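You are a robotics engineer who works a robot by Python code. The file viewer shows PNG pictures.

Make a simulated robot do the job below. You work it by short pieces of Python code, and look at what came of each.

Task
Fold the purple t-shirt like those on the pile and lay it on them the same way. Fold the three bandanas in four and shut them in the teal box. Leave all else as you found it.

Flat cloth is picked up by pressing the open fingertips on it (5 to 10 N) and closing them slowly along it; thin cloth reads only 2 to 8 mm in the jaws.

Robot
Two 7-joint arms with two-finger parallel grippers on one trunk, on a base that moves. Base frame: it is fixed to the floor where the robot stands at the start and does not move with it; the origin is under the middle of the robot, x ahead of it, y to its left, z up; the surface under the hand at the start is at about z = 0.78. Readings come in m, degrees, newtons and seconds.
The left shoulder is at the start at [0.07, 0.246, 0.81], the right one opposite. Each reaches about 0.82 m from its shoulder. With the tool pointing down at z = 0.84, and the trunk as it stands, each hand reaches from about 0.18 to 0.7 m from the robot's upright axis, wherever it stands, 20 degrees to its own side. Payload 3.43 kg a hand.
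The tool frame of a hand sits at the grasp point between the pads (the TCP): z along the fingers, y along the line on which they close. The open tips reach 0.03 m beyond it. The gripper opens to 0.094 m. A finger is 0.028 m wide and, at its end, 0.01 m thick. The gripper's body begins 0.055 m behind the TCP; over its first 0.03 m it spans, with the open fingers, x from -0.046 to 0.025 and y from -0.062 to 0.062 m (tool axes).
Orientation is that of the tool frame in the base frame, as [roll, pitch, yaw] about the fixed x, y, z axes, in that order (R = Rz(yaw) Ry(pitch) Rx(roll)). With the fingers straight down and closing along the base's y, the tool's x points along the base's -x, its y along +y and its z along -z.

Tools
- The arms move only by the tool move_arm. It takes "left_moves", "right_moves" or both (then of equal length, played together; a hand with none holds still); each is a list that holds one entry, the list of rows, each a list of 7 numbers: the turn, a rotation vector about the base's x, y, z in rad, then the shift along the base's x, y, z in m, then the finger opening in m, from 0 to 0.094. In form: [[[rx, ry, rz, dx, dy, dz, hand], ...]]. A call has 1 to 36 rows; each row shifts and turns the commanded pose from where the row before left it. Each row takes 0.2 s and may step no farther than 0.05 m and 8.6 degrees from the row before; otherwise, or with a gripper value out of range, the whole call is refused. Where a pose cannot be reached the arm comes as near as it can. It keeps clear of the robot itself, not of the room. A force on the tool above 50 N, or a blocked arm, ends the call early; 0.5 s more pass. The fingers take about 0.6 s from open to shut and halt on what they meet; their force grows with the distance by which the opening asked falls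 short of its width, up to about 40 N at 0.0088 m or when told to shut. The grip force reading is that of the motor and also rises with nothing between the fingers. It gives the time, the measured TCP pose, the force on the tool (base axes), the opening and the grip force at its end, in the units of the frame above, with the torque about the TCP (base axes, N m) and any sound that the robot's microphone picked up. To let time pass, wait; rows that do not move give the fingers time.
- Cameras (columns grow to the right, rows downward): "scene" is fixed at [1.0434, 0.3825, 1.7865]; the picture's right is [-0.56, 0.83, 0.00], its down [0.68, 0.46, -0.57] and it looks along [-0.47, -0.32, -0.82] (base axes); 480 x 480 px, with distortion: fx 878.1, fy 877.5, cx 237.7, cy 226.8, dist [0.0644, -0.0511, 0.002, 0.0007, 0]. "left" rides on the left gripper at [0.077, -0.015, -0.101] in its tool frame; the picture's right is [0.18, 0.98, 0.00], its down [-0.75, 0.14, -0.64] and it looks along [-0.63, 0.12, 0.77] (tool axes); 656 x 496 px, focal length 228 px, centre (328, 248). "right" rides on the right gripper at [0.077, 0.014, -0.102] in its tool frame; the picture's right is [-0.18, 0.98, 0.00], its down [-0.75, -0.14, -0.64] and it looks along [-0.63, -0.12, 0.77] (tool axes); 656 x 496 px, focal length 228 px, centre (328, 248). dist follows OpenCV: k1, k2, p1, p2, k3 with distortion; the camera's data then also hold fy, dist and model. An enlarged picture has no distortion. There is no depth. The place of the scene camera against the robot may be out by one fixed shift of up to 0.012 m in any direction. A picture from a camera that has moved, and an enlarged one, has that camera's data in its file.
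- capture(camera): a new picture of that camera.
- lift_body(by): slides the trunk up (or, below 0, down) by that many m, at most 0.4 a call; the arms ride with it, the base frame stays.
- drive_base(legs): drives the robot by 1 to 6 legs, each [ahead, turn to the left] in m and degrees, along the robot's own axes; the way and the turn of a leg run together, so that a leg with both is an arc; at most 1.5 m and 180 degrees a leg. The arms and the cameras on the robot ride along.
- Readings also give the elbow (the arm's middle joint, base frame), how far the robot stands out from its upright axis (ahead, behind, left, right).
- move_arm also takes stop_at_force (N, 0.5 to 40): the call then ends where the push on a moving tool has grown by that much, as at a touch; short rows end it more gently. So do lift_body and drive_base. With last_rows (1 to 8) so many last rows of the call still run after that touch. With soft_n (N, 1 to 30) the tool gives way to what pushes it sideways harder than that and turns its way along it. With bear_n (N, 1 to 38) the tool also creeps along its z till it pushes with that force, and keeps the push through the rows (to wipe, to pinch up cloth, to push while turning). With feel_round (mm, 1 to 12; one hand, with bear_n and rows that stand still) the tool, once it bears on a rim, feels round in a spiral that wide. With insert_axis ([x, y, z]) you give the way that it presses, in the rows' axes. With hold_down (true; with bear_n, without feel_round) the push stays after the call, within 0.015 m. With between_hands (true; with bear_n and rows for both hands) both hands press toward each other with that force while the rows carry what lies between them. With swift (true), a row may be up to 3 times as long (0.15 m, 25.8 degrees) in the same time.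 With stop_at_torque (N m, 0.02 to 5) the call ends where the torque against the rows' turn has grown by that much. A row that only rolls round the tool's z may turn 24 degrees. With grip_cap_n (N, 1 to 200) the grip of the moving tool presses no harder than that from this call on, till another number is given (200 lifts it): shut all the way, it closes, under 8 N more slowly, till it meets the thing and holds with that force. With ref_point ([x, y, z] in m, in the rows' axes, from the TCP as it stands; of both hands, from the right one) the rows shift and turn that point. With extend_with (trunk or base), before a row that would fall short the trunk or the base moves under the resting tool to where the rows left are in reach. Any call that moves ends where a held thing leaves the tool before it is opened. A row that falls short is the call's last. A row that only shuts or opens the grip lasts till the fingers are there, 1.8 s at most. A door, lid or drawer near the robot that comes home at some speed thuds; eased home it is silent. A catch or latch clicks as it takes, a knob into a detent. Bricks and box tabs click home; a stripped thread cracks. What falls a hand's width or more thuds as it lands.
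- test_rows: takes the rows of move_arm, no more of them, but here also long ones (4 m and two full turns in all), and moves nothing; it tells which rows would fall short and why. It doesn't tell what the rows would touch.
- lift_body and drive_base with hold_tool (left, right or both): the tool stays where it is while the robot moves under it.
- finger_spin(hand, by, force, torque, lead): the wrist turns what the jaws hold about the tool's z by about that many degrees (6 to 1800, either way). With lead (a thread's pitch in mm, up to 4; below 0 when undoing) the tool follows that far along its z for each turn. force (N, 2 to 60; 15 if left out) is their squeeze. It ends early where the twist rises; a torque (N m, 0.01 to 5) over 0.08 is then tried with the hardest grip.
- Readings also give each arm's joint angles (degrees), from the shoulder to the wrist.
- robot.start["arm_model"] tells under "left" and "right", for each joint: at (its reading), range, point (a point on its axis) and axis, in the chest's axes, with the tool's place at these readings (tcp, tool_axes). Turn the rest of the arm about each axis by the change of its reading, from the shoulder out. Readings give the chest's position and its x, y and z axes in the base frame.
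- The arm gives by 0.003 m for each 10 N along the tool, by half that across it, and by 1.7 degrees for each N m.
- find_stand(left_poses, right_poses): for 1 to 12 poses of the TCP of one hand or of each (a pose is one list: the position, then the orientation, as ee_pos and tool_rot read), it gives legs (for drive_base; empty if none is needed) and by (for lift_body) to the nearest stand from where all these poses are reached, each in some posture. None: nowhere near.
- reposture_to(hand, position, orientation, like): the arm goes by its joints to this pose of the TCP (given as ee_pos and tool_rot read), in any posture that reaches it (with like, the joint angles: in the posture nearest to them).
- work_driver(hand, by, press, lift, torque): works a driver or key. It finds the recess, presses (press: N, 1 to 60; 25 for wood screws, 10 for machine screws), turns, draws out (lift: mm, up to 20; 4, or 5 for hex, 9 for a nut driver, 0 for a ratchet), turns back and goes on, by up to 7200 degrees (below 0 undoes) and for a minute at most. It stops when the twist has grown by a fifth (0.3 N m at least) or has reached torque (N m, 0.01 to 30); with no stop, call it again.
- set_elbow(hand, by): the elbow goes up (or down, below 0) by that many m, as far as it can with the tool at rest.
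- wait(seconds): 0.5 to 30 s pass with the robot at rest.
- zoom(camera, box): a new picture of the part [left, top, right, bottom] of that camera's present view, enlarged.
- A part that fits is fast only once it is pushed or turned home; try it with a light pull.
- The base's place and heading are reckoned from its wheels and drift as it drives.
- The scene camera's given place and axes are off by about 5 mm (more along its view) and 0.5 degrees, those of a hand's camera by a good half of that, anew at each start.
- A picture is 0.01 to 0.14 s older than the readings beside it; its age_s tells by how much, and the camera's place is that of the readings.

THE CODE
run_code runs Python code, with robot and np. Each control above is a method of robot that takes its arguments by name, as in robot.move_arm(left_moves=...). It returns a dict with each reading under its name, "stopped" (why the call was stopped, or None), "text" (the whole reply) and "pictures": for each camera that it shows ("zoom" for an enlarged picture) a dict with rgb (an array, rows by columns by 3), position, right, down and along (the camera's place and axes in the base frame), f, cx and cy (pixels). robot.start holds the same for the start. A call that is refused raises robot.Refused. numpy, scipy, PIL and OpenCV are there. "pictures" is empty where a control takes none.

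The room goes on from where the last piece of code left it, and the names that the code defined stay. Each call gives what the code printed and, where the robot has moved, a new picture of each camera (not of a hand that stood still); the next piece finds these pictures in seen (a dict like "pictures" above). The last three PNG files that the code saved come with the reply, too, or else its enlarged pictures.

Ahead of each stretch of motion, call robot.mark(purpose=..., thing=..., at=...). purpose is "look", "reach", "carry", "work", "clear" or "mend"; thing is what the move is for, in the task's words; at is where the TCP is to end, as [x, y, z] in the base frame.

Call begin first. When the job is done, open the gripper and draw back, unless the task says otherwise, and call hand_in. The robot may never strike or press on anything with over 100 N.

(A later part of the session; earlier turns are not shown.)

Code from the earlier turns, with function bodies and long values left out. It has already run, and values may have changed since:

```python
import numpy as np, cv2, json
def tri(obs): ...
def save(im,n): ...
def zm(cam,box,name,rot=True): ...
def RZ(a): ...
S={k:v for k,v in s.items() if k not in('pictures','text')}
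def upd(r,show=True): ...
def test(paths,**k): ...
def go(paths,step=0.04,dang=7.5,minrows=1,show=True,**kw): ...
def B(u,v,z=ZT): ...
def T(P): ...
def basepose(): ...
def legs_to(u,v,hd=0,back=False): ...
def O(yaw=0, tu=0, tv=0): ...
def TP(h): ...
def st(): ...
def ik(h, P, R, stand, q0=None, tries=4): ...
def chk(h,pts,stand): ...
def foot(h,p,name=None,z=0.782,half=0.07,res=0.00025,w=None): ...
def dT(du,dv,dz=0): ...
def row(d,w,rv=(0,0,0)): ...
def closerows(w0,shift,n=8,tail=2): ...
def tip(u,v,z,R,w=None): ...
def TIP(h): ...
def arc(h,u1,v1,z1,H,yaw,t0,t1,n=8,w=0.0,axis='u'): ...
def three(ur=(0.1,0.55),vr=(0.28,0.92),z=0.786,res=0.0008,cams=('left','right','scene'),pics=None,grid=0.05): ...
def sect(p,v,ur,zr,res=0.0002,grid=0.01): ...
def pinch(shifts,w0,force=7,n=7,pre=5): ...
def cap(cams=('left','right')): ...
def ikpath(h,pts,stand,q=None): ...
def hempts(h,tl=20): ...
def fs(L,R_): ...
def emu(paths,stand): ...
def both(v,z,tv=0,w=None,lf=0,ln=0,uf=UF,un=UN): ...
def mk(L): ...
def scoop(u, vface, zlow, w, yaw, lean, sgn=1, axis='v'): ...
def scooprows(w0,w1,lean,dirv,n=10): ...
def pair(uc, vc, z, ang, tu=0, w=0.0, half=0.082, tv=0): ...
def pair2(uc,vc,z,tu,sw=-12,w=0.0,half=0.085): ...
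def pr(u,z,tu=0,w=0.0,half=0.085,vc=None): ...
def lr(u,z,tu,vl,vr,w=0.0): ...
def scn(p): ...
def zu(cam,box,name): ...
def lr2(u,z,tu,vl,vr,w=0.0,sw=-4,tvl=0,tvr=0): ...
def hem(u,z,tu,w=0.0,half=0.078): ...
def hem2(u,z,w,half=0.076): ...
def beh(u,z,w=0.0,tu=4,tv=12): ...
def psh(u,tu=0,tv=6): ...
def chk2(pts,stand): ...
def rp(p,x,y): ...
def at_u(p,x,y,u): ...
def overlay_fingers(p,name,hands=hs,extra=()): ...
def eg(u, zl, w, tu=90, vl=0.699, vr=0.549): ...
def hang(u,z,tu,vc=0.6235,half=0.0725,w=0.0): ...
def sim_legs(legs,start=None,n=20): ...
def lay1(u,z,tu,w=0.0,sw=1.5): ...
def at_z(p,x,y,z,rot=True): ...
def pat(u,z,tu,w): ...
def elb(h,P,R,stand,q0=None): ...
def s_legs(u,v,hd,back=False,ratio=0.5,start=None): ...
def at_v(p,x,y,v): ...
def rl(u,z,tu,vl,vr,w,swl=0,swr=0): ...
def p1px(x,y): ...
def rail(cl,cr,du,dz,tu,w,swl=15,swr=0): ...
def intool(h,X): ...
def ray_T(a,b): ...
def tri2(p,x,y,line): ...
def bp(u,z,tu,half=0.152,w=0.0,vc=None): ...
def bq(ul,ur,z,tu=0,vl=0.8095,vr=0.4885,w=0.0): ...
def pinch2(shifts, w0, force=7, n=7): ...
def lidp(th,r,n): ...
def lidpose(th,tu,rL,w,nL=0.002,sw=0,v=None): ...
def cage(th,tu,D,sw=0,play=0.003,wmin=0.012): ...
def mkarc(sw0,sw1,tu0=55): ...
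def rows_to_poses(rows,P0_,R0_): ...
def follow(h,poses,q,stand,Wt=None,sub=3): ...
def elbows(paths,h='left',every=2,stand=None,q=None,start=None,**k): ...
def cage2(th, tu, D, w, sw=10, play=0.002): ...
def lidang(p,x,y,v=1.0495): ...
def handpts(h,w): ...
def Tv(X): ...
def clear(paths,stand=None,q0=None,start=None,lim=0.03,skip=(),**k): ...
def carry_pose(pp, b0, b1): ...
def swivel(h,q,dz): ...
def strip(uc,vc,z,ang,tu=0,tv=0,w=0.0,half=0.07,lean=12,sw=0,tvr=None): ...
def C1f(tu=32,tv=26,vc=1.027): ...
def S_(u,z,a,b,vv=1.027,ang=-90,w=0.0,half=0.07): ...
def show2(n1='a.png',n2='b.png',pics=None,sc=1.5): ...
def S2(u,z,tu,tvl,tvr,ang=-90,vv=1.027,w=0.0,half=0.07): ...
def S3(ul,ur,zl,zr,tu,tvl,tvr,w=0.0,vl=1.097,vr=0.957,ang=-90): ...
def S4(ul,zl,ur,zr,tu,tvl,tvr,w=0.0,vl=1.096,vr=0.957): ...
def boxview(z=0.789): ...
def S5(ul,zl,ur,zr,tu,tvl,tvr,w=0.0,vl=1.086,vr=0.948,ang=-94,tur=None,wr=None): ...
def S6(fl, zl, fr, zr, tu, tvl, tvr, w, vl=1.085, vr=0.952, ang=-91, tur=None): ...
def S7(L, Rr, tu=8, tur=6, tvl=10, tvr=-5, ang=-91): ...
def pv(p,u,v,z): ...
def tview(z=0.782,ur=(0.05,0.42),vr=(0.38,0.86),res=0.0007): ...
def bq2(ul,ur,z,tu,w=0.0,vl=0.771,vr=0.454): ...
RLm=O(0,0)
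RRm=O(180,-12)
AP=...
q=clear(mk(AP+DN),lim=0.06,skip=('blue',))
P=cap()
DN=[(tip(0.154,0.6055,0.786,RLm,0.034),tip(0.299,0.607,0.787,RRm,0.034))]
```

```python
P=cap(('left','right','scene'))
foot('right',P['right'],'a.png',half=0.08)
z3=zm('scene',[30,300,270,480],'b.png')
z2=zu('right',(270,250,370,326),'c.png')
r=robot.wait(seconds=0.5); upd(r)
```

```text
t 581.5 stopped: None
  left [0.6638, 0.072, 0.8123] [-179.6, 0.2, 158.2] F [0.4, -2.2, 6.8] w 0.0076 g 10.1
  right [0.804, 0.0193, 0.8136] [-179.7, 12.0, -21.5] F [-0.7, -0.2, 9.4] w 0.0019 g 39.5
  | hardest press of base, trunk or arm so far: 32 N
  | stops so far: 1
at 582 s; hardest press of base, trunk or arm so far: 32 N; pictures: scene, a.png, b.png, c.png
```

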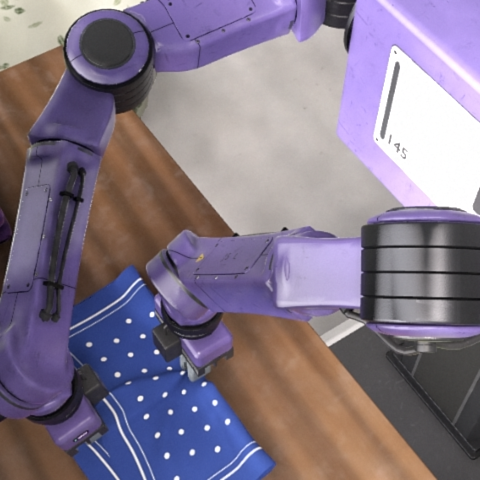

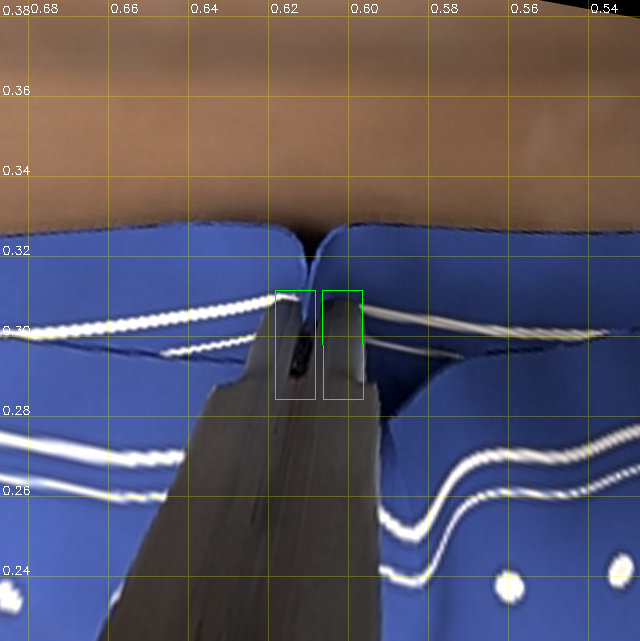

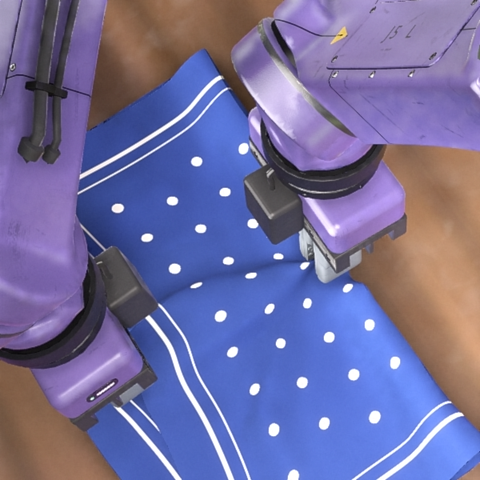

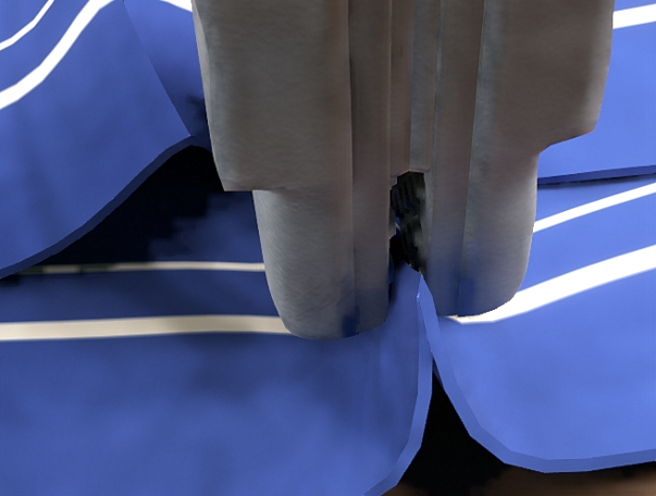

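```python
robot.mark(purpose='mend',thing='blue bandana',at=[float(x) for x in tip(0.288,0.604,0.784,RRm)[0]])
RP=[tip(0.298,0.607,0.795,RRm,0.012),tip(0.295,0.603,0.81,RRm,0.03),tip(0.289,0.598,0.81,RRm,0.05),tip(0.288,0.598,0.79,RRm,0.05)]
r=go({'right':RP},step=0.01,show=False)
P=cap(('right',))
foot('right',P['right'],'a.png',half=0.08); z2=zu('right',(245,215,425,351),'b.png')
```

```text
at 583 s; hardest press of base, trunk or arm so far: 32 N; pictures: scene, right, a.png, b.png
```

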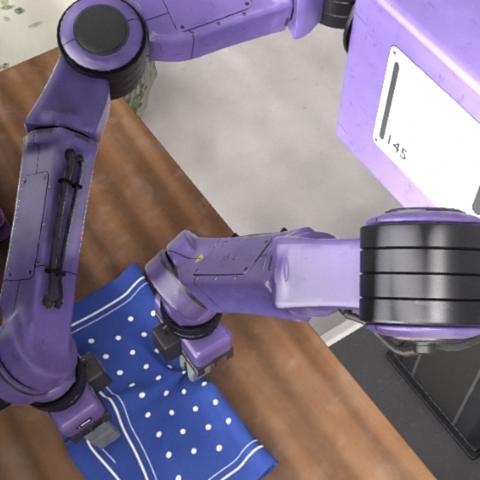

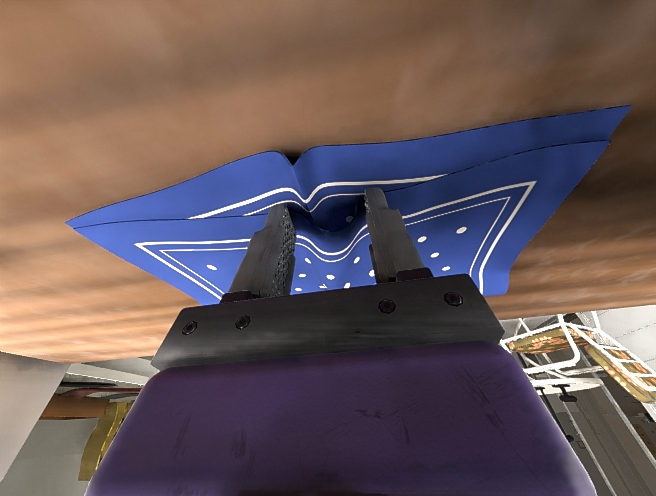

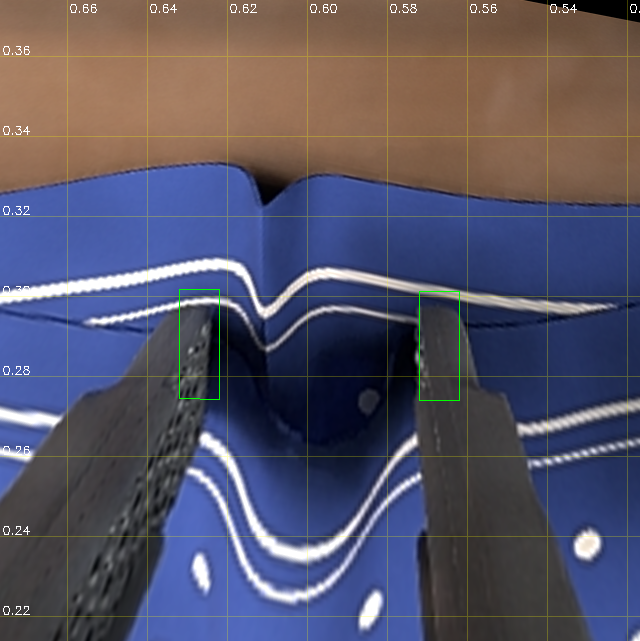

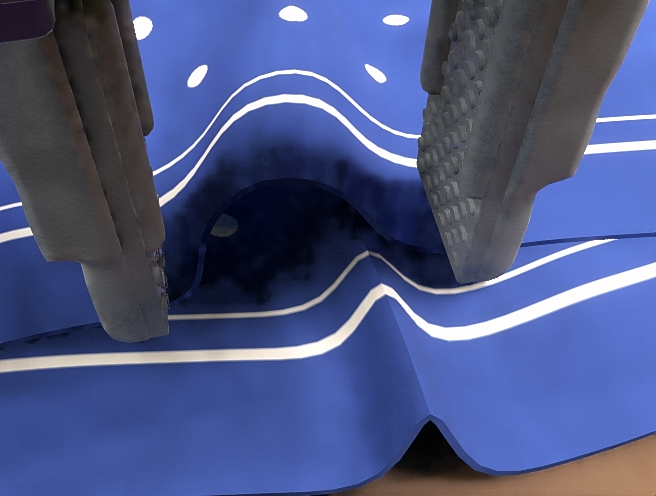

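```python
RP=[tip(0.288,0.601,0.808,RRm,0.046),tip(0.288,0.610,0.808,RRm,0.042),tip(0.288,0.611,0.787,RRm,0.042)]
r=go({'right':RP},step=0.01,show=False)
P=cap(('right',))
foot('right',P['right'],'a.png',half=0.08); z2=zu('right',(245,215,425,351),'b.png')
```

```text
at 585 s; hardest press of base, trunk or arm so far: 32 N; pictures: scene, right, a.png, b.png
```

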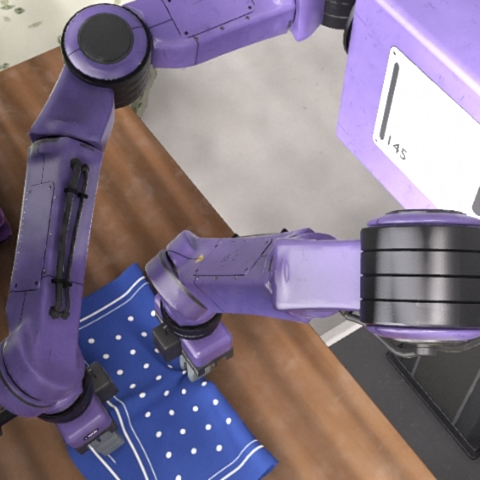

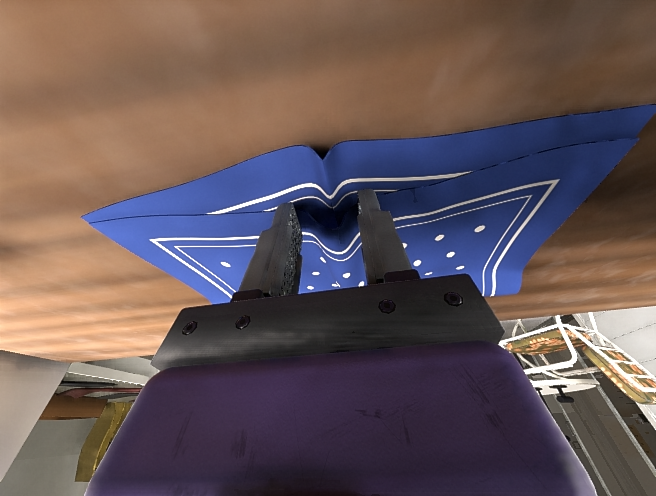

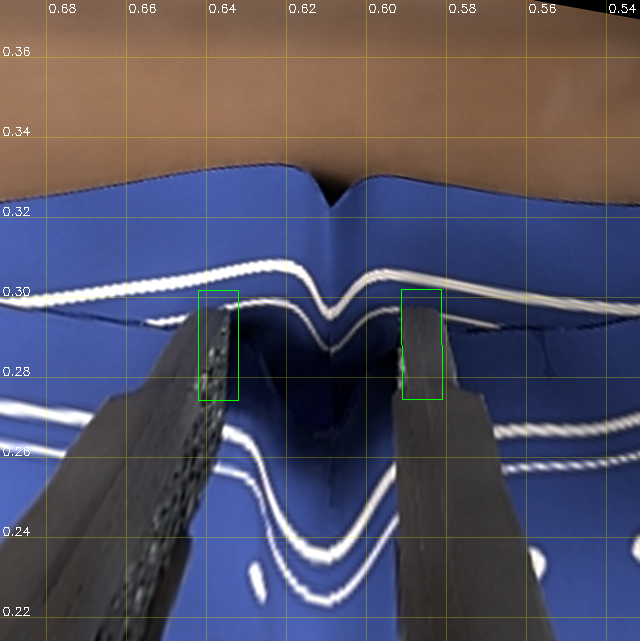

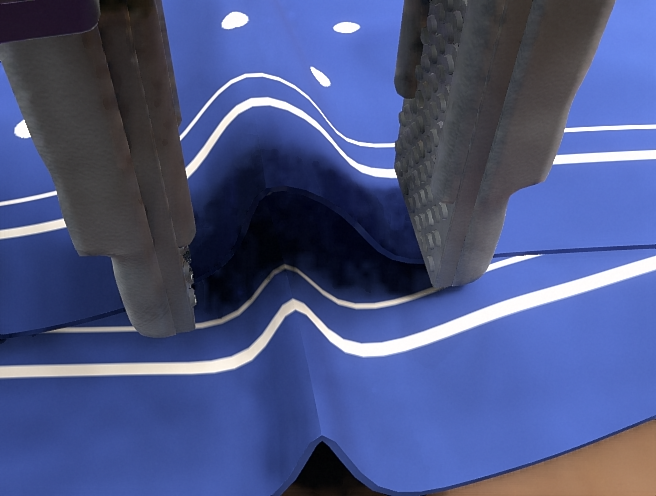

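```python
r=pinch2({'right':dT(0,-0.002,0)},{'right':0.042},force=6,n=7)
z2=zu('right',(245,215,425,351),'b.png')
```

```text
touch {'right': (array([0.2879, 0.6114, 0.7843]), [0.0, 0.4, 4.4])} None
t 589.7 stopped: None
  left [0.6637, 0.0722, 0.8123] [-179.6, 0.2, 158.1] F [-0.2, -1.8, 7.0] w 0.0073 g 9.9
  right [0.7954, 0.0257, 0.8142] [-179.9, 11.8, -21.4] F [-1.1, 1.4, 7.1] w 0.0046 g 24.9
  | right joints allow a turn about the tool's z of: [320.0, -80.0]
  | hardest press of base, trunk or arm so far: 32 N
  | stops so far: 1
at 590 s; hardest press of base, trunk or arm so far: 32 N; pictures: scene, right, b.png
```

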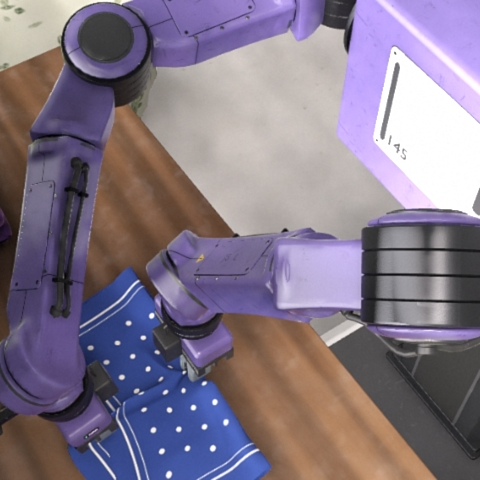

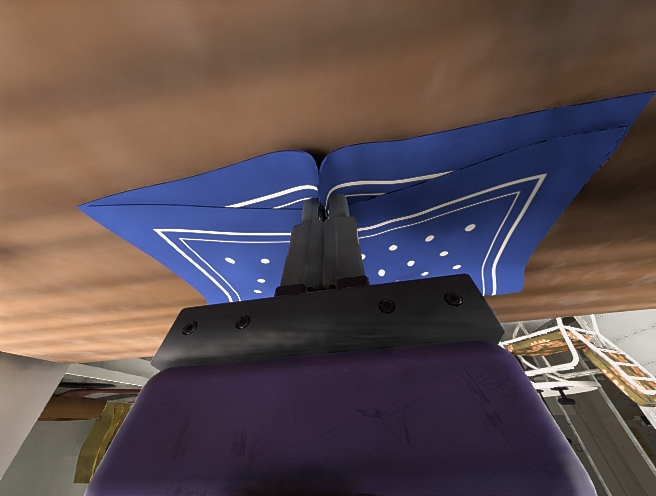

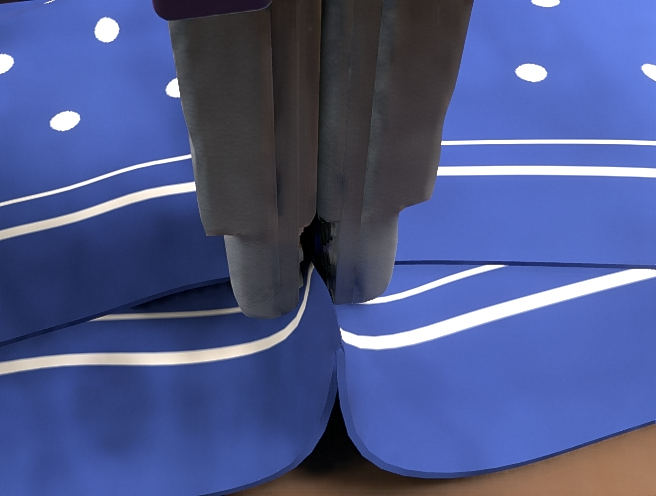

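```python
def M(uc,vc,z,ang,tu=0,tvl=0,tvr=0,w=0.0,half=0.067,dzr=-0.01,tur=None):
    a=strip(uc,vc,z,ang,tu,tvl,w,half,tvr=tvr); b=strip(uc,vc,z+dzr,ang,tu if tur is None else tur,tvl,w,half,tvr=tvr)
    return a[0],b[1]
UP=[M(0.221,0.6075,0.83,0,dzr=-0.002),M(0.221,0.6075,0.90,0,dzr=-0.008),M(0.221,0.61,0.975,-6,3)]
A1=[M(0.235,0.66,1.03,-45,12),M(0.29,0.72,1.065,-90+0,24,10,4)]
q=clear(mk(UP+A1),lim=0.06,skip=('blue',)); print({h:np.round(v) for h,v in q.items()})
r=test(mk(UP+A1))
if 'every row' in r['text']:
    robot.mark(purpose='work',thing='blue bandana',at=[float(x) for x in UP[-1][0][0]])
    r=go(mk(UP),step=0.02,dang=6); st()
    P=show2()
```

```text
left 17 rows {} joint margin [ 28  13  82  30 112  67  80]
  right 17 rows {} joint margin [ 34  39  75  39 112  58  71]
{'left': array([133.,  31.,  65., 106., -52., -97.,   6.]), 'right': array([136.,  27.,  60., 105., -52., -61.,  -6.])}
every row is in reach
t 592.4 stopped: None
  left [0.6688, 0.0849, 1.0012] [179.4, 2.5, 152.6] F [-0.2, -0.3, -0.3] w 0.0019 g 40.1
  right [0.7921, 0.0188, 0.9917] [-179.8, 9.0, -27.6] F [-0.8, 0.5, 0.5] w 0.003 g 40.1
  | left joints allow a turn about the tool's z of: [320.0, -110.0]
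  | right joints allow a turn about the tool's z of: [270.0, -120.0]
  | hardest press of base, trunk or arm so far: 32 N
  | stops so far: 1
  left T [0.1541 0.6181 1.0012] q [139.5, 1.1, 57.1, 102.2, -23.0, -70.4, 87.6] elbow [0.036  0.8995 1.337 ]
  right T [0.2931 0.6022 0.9917] q [109.6, 19.9, 70.8, 77.3, -28.1, -105.7, -89.3] elbow [0.0951 0.3526 1.212 ]
at 594 s; hardest press of base, trunk or arm so far: 32 N; pictures: scene, right, left, a.png, b.png
```

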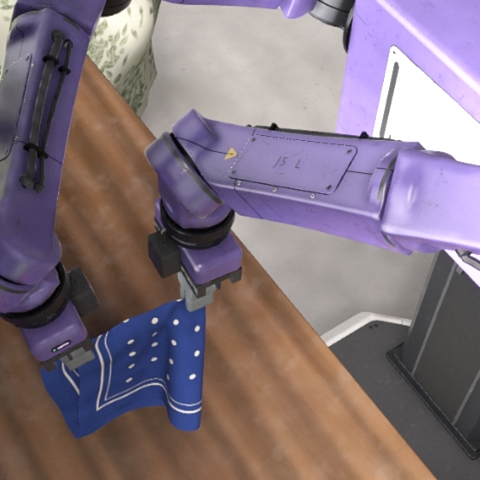

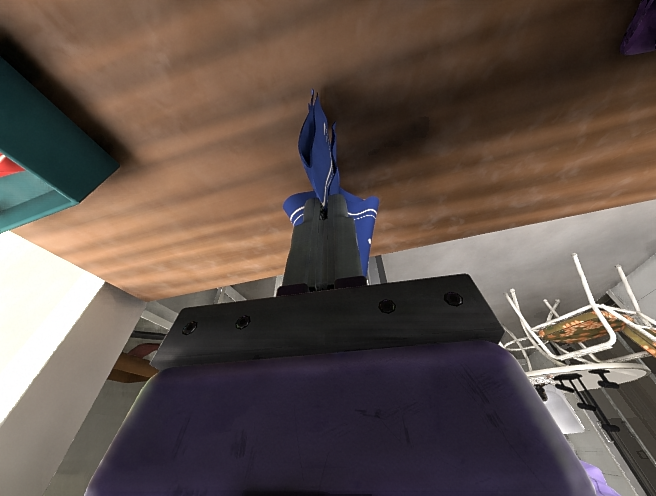

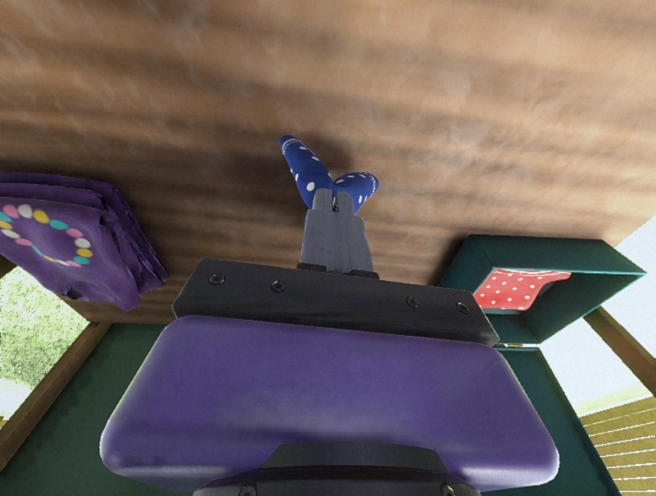

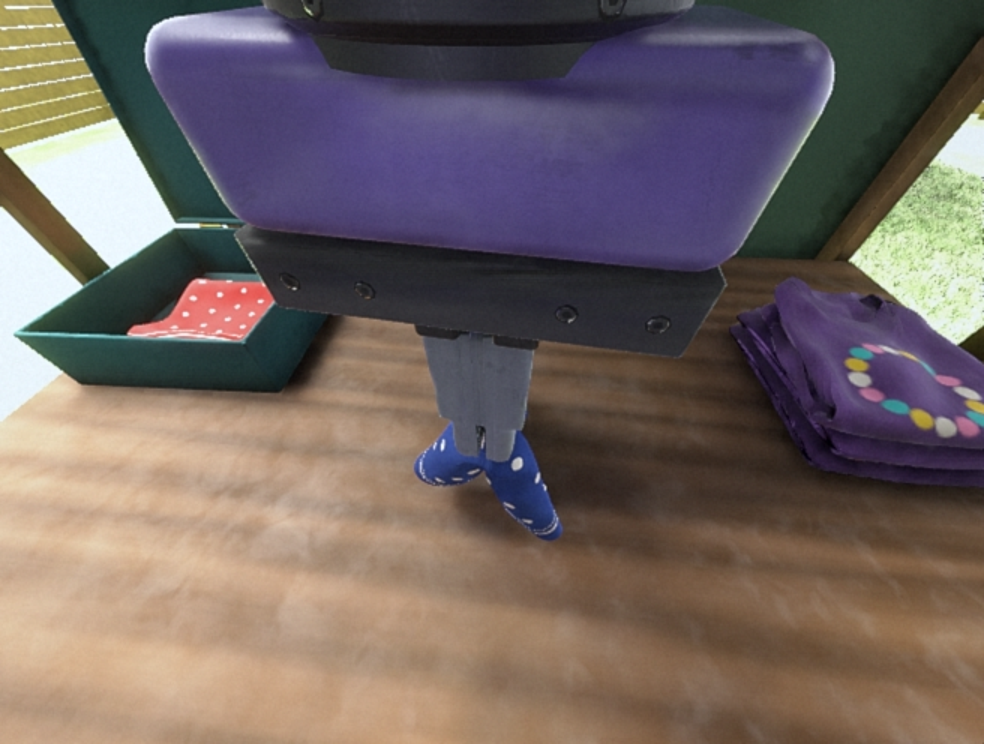

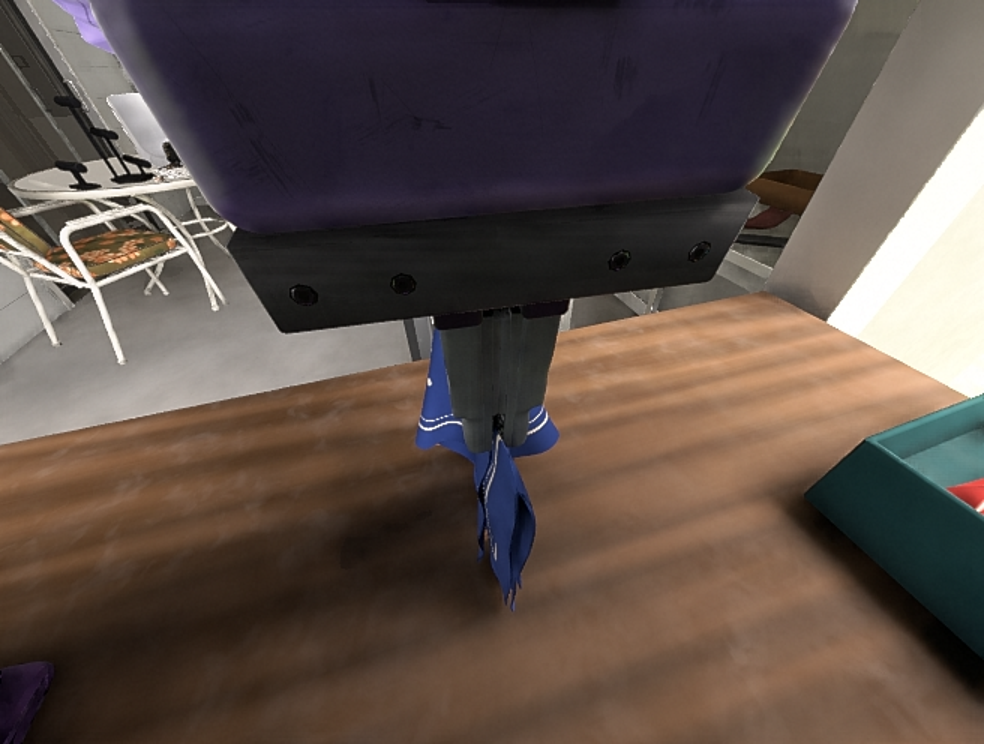

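```python
A1=[M(0.245,0.66,1.03,-45,16),M(0.33,0.715,1.065,-90,40,14,6)]
q=clear(mk(A1),lim=0.06,skip=('blue',)); print({h:np.round(v) for h,v in q.items()})
r=test(mk(A1))
if 'every row' in r['text']:
    robot.mark(purpose='carry',thing='blue bandana',at=[float(x) for x in B(0.38,1.10,0.84)])
    r=go(mk(A1),step=0.03,dang=7); st()
    P=show2()
```

```text
left 14 rows {} joint margin [26 28 87 29 92 77 89]
  right 14 rows {} joint margin [35 44 76 33 82 62 88]
{'left': array([136.,  28.,  58., 110., -72., -86.,  10.]), 'right': array([135.,  28.,  57., 111., -82., -49.,   8.])}
every row is in reach
t 597.5 stopped: None
  left [0.8722, 0.1743, 1.0872] [140.1, -14.1, 68.0] F [-2.6, -2.4, 0.9] w 0.0019 g 39.8
  right [0.8224, 0.0471, 1.0771] [-138.8, 15.4, -103.7] F [-1.9, -0.3, -3.3] w 0.003 g 39.9
  | left joints allow a turn about the tool's z of: [190.0, -200.0]
  | right joints allow a turn about the tool's z of: [280.0, -180.0]
  | hardest press of base, trunk or arm so far: 32 N
  | stops so far: 1
  left T [0.3101 0.7763 1.0872] q [135.3, 27.8, 59.4, 109.8, -72.4, -86.7, 9.6] elbow [0.0365 1.0309 1.306 ]
  right T [0.3108 0.6397 1.0771] q [133.6, 29.9, 58.3, 110.6, -82.0, -50.9, 6.9] elbow [0.0272 0.3041 1.297 ]
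at 599 s; hardest press of base, trunk or arm so far: 32 N; pictures: scene, right, left, a.png, b.png
```

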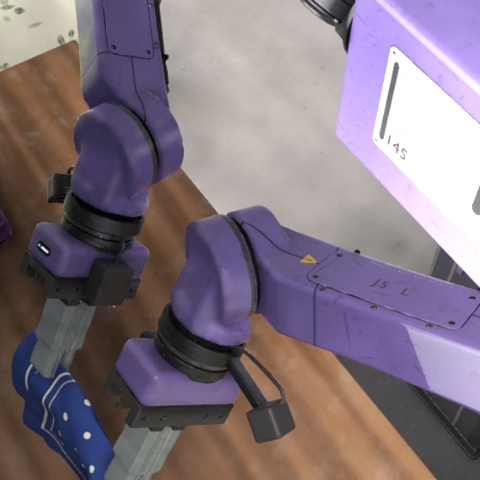

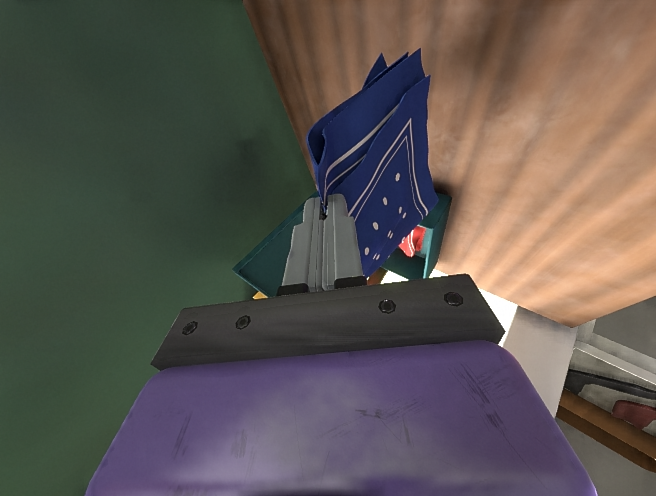

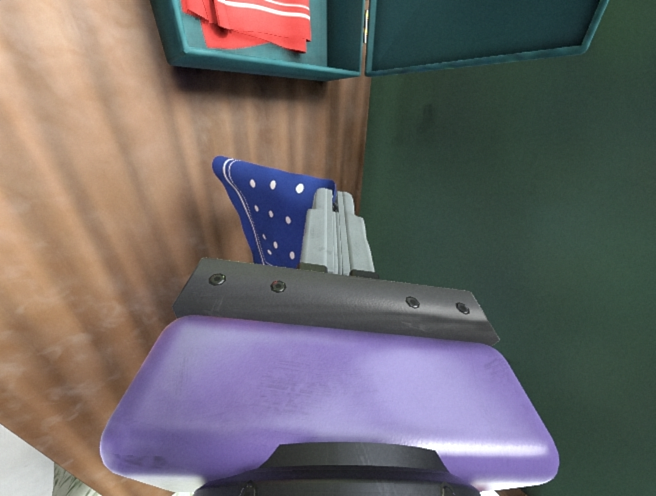

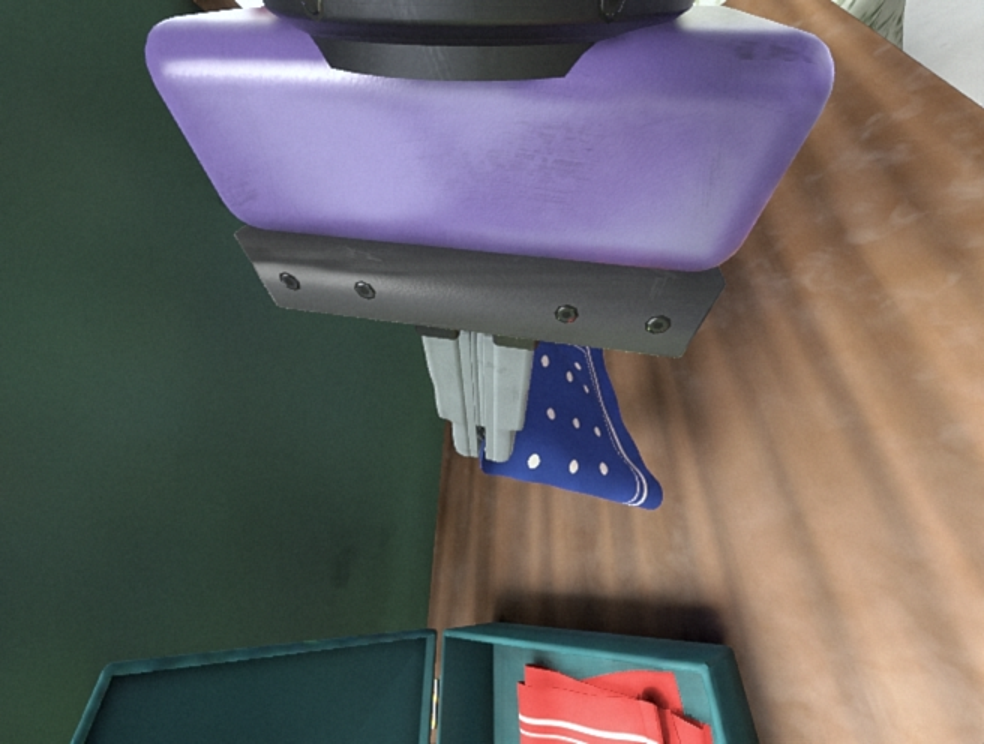

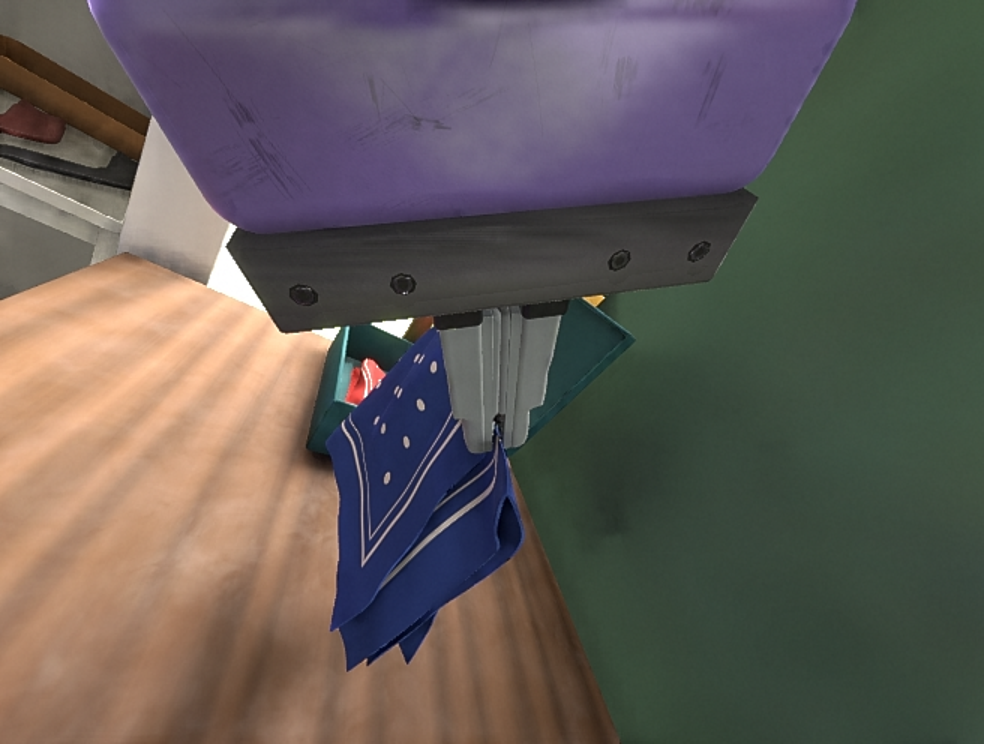

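```python
X,e=tri([rp(P['left'],657/1.5,497/1.5),rp(P['right'],329/1.5,441/1.5)]); print('tube end',T(X),e)
for z in (0.895,0.905,0.915):
    print(z,[np.round(at_z(P['right'],x/1.5,y/1.5,z),3).tolist() for x,y in((331,631),(347,671),(367,665),(408,663))],np.round(at_z(P['left'],655/1.5,500/1.5,z),3))
print(TIP('left'),TIP('right'))
z1=zu('right',(190,270,390,456),'a.png')
im=z1['rgb'][::-1,::-1].astype(float)/255; save((np.clip(im**0.6,0,1)*255).astype(np.uint8),'a.png')
z3=zm('scene',[0,320,160,480],'b.png')
```

```text
tube end [0.312  0.7907 0.8949] [0.0052102883373209485, 0.005210288337320849]
0.895 [[0.328, 0.642, 0.895], [0.34, 0.623, 0.895], [0.351, 0.626, 0.895], [0.377, 0.626, 0.895]] [0.319 0.792 0.895]
0.905 [[0.325, 0.637, 0.905], [0.336, 0.62, 0.905], [0.346, 0.622, 0.905], [0.371, 0.622, 0.905]] [0.316 0.794 0.905]
0.915 [[0.321, 0.633, 0.915], [0.331, 0.616, 0.915], [0.342, 0.618, 0.915], [0.365, 0.618, 0.915]] [0.313 0.796 0.915]
[0.3294 0.7817 1.0649] [0.3295 0.6483 1.0553]
at 599 s; hardest press of base, trunk or arm so far: 32 N; pictures: a.png, b.png
```

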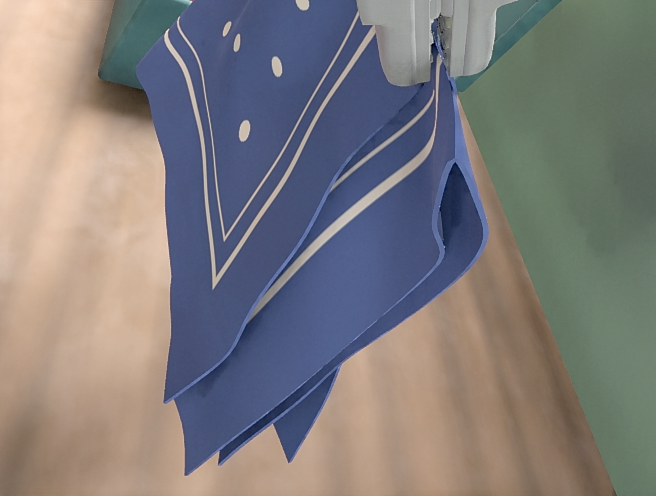

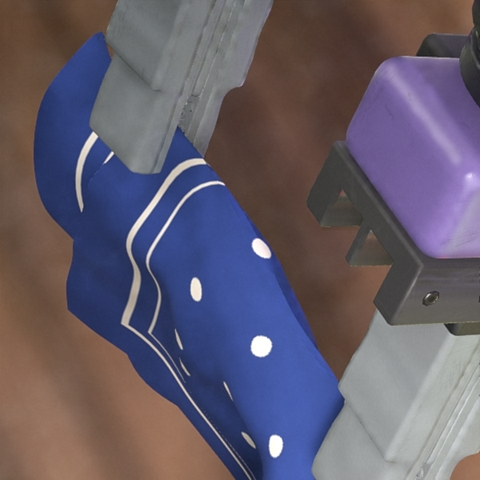

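```python
b0=basepose(); legs=[[0.035,21.7-b0[2]]]; b1=tuple(sim_legs(legs)[-1]); print(b0,b1)
tgt=M(0.42,1.02,1.065,-90,42,25,14)
A2=[carry_pose(tgt,b1,b0)]; print([np.round(T(p[0]),3) for p in A2[0]])
q=clear(mk(A2),lim=0.06,skip=('blue',)); r=test(mk(A2))
def N(ul,zl,ur,zr,tu,tvl,tvr,w=0.0,vl=1.097,vr=0.963,tur=None): return S5(ul,zl,ur,zr,tu,tvl,tvr,w,vl,vr,-90,tur)
IN=[N(0.48,1.045,0.48,1.033,46,27,15,vl=1.094,vr=0.96),N(0.495,1.015,0.495,1.0,49,28,15),N(0.535,0.985,0.535,0.97,52,29,15)]
LB=[N(0.53,0.969,0.53,0.953,51,29,14),N(0.50,0.959,0.50,0.943,47,27,13),N(0.468,0.944,0.468,0.927,41,25,11),N(0.435,0.917,0.44,0.90,33,21,8),N(0.405,0.882,0.415,0.87,22,16,3),N(0.382,0.845,0.397,0.838,12,12,-2,tur=10),N(0.37,0.82,0.387,0.815,7,10,-4,tur=6)]
cz=S['chest position'][2]
clear(mk(IN+LB),stand=(*b1,cz),q0=q,start={'left':tgt[0],'right':tgt[1]},lim=0.04,skip=('blue',),step=0.02)
o=follow('left',[tgt[0][:2]],q['left'],(*b1,cz)); print('elbow after drive',np.round(o[0][1],3))
```

```text
(np.float64(-0.2368), np.float64(0.674), np.float64(-0.9313146864317048)) (np.float64(-0.20259608063440376), np.float64(0.680267932575741), np.float64(21.700000000000006))
[array([0.472, 0.809, 1.085]), array([0.42 , 0.683, 1.075])]
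  left 5 rows {} joint margin [ 38  51  83  38  76  80 130]
  right 5 rows {} joint margin [ 38  30  89  38  79 109 142]
every row is in reach
  left 19 rows {'pillar': (0.017, 'elbow', 0), 'postL': (0.009, 'cam', 7), 'boxF': (0.022, 'body', 18), 'boxL': (0.037, 'finger', 16), 'lid': (0.029, 'finger', 7)} joint margin [ 55  32  82  44  60  83 118]
  right 19 rows {'boxF': (0.028, 'body', 18), 'boxR': (0.03, 'finger', 18), 'lid': (0.027, 'finger', 7)} joint margin [ 47  10  81  25  61  85 140]
elbow after drive [-0.043  1.128  1.24 ]
at 599 s; hardest press of base, trunk or arm so far: 32 N; pictures: scene
```

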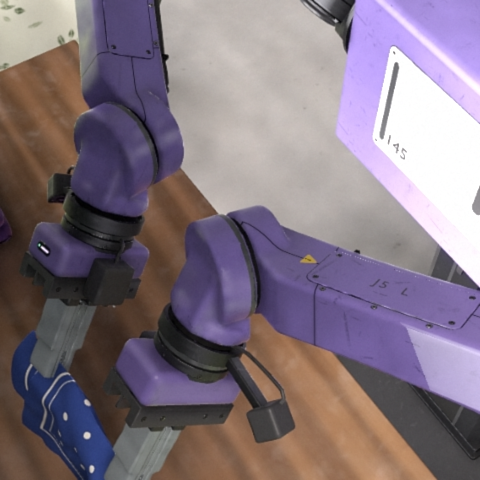

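```python
r=go(mk(A2),step=0.03,dang=7,show=False)
r=robot.set_elbow(hand='left',by=0.07); upd(r,False); st()
q={h:np.array(S[h+'_joint angles']) for h in('left','right')}
IN=[N(0.48,1.045,0.48,1.033,46,28,16,vl=1.092,vr=0.958),N(0.495,1.015,0.495,1.0,49,30,18,vl=1.093,vr=0.959),N(0.535,0.985,0.535,0.97,52,32,20,vl=1.094,vr=0.96)]
LB=[N(0.53,0.969,0.53,0.953,51,32,19,vl=1.094,vr=0.96),N(0.50,0.959,0.50,0.943,47,29,15,vl=1.095,vr=0.961),N(0.468,0.944,0.468,0.927,41,25,11,vl=1.096,vr=0.962),N(0.435,0.917,0.44,0.90,33,21,8),N(0.405,0.882,0.415,0.87,22,16,3),N(0.382,0.845,0.397,0.838,12,12,-2,tur=10),N(0.37,0.82,0.387,0.815,7,10,-4,tur=6)]
cz=S['chest position'][2]
clear(mk(IN+LB),stand=(*b1,cz),q0=q,start={'left':tgt[0],'right':tgt[1]},lim=0.04,skip=('blue',),step=0.02)
o=follow('left',[tgt[0][:2]],q['left'],(*b1,cz)); print('elbow after drive',np.round(o[0][1],3))
r=test(emu(mk([tgt]+IN+LB),(*b1,cz)))
```

```text
left T [0.4721 0.8091 1.0853] q [134.7, 13.5, 35.5, 79.7, -70.5, -43.7, -47.2] elbow [0.0564 0.97   1.309 ]
  right T [0.4204 0.6839 1.0742] q [125.8, 7.4, 55.4, 81.3, -84.2, -54.5, 30.4] elbow [0.0724 0.4125 1.282 ]
  left 19 rows {'postL': (0.017, 'cam', 7), 'boxF': (0.022, 'body', 18), 'boxL': (0.037, 'finger', 16), 'lid': (0.029, 'finger', 7)} joint margin [ 39  22 104  44  79  94 111]
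  right 19 rows {'boxF': (0.028, 'body', 18), 'boxR': (0.03, 'finger', 18), 'lid': (0.027, 'finger', 7)} joint margin [ 47  11  81  26  53  85 132]
elbow after drive [-0.045  1.065  1.311]
every row is in reach
at 604 s; hardest press of base, trunk or arm so far: 32 N; pictures: scene, right, left
```

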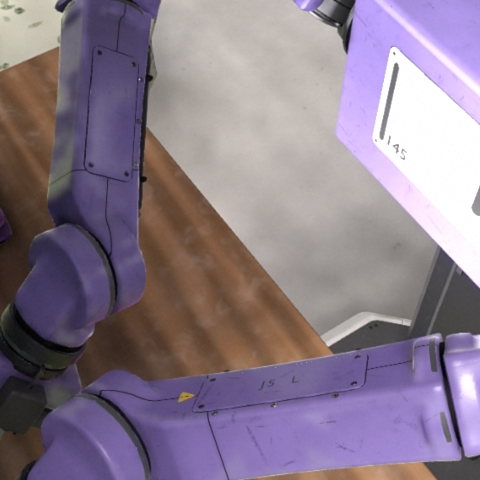

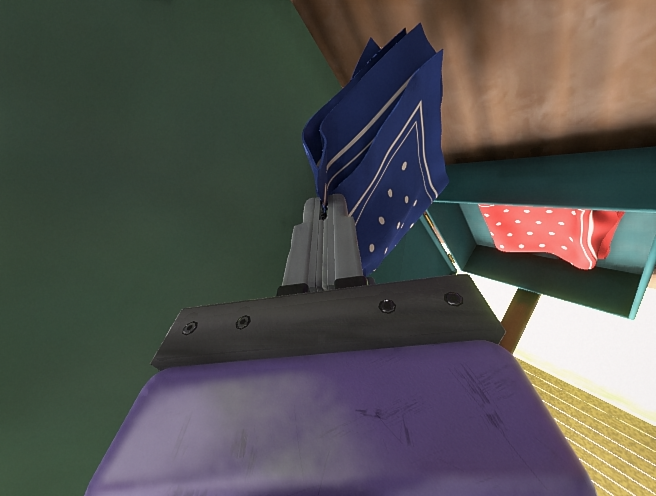

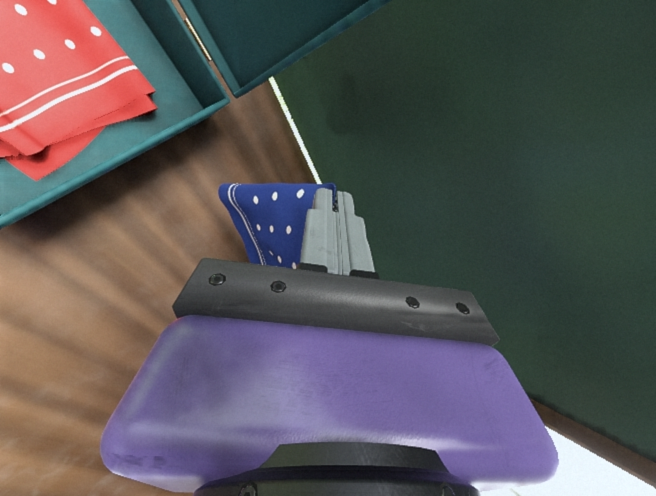

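```python
r=robot.drive_base(legs=legs); upd(r,False); print(r['stopped'],basepose()); st()
P=cap()
three((0.28,0.6),(0.86,1.22),0.867,0.0005,('left','right'),P)
```

```text
None (np.float64(-0.205), np.float64(0.6842), np.float64(21.968685313568297))
  left T [0.4001 1.0796 1.0853] q [134.7, 13.5, 35.5, 79.7, -70.5, -43.6, -47.4] elbow [-0.0457  1.0672  1.309 ]
  right T [0.4009 0.9441 1.0741] q [125.9, 7.3, 55.3, 81.3, -84.3, -54.4, 30.6] elbow [0.1842 0.5591 1.282 ]
at 607 s; hardest press of base, trunk or arm so far: 32 N; pictures: scene, right, left, o1.png, o2.png
```

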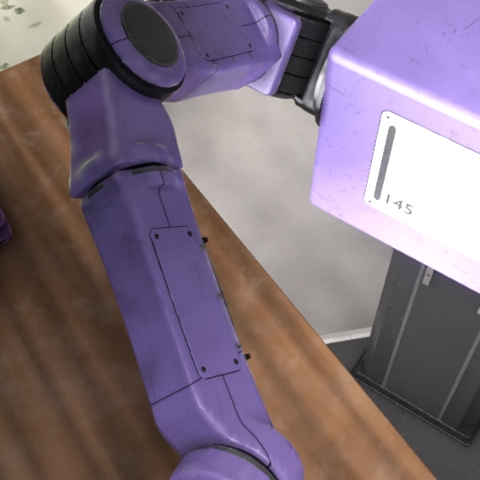

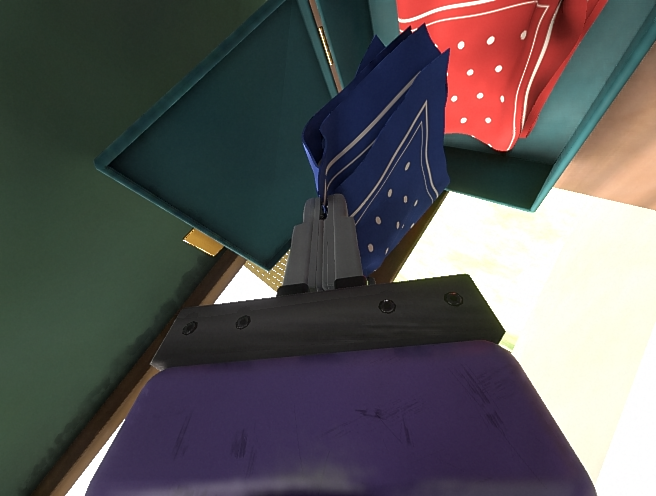

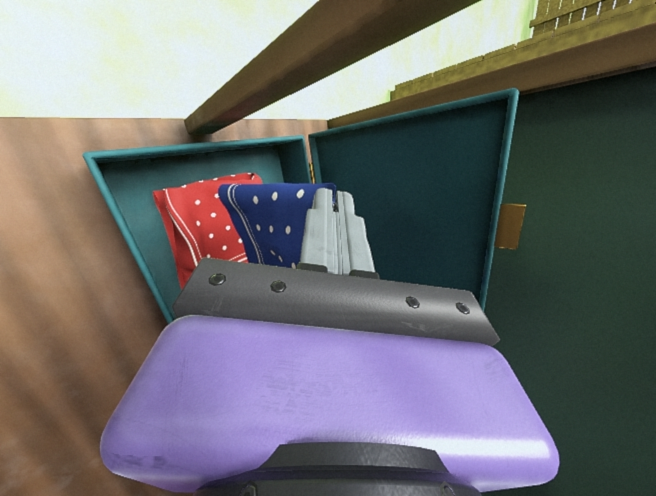

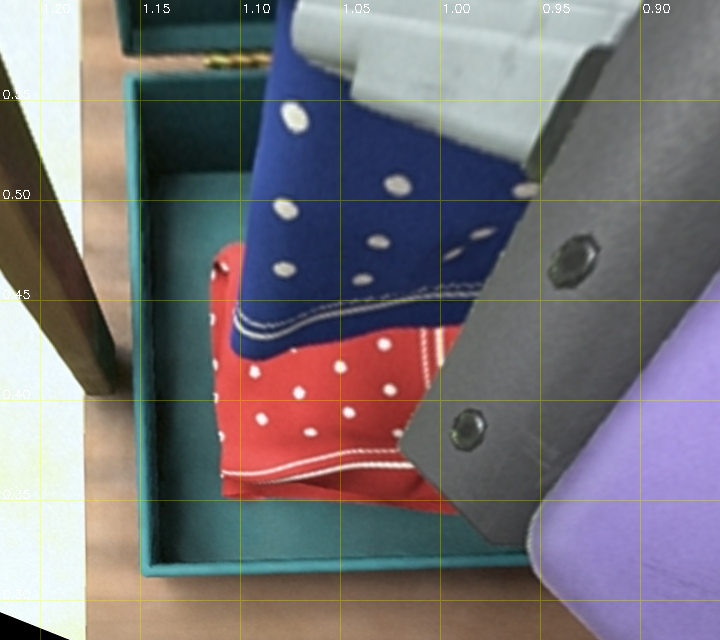

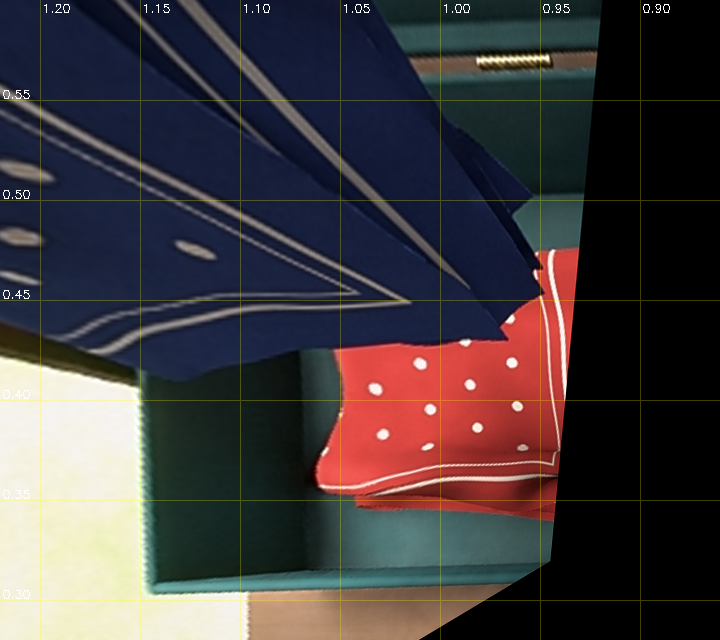

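```python
clear(mk(IN+LB),lim=0.03,skip=('blue',),step=0.02)
r=test(mk(IN+LB),step=0.03)
if 'every row' in r['text']:
    r=go(mk(IN),step=0.02,dang=6,show=False); st()
    P=show2()
```

```text
left 19 rows {'postL': (0.017, 'cam', 7), 'boxF': (0.022, 'body', 18), 'lid': (0.029, 'finger', 7)} joint margin [ 40  21 104  42  80  93 111]
  right 19 rows {'boxF': (0.028, 'body', 18), 'lid': (0.027, 'finger', 7)} joint margin [ 46  12  82  28  52  86 132]
every row is in reach
  left T [0.5114 1.0825 1.001 ] q [108.6, -1.1, 32.2, 45.3, -83.3, -29.1, -51.4] elbow [0.0389 1.0222 1.194 ]
  right T [0.5108 0.9478 0.9845] q [108.7, 0.9, 45.4, 60.1, -110.9, -37.5, 40.6] elbow [0.2065 0.6003 1.199 ]
at 611 s; hardest press of base, trunk or arm so far: 32 N; pictures: scene, right, left, a.png, b.png
```

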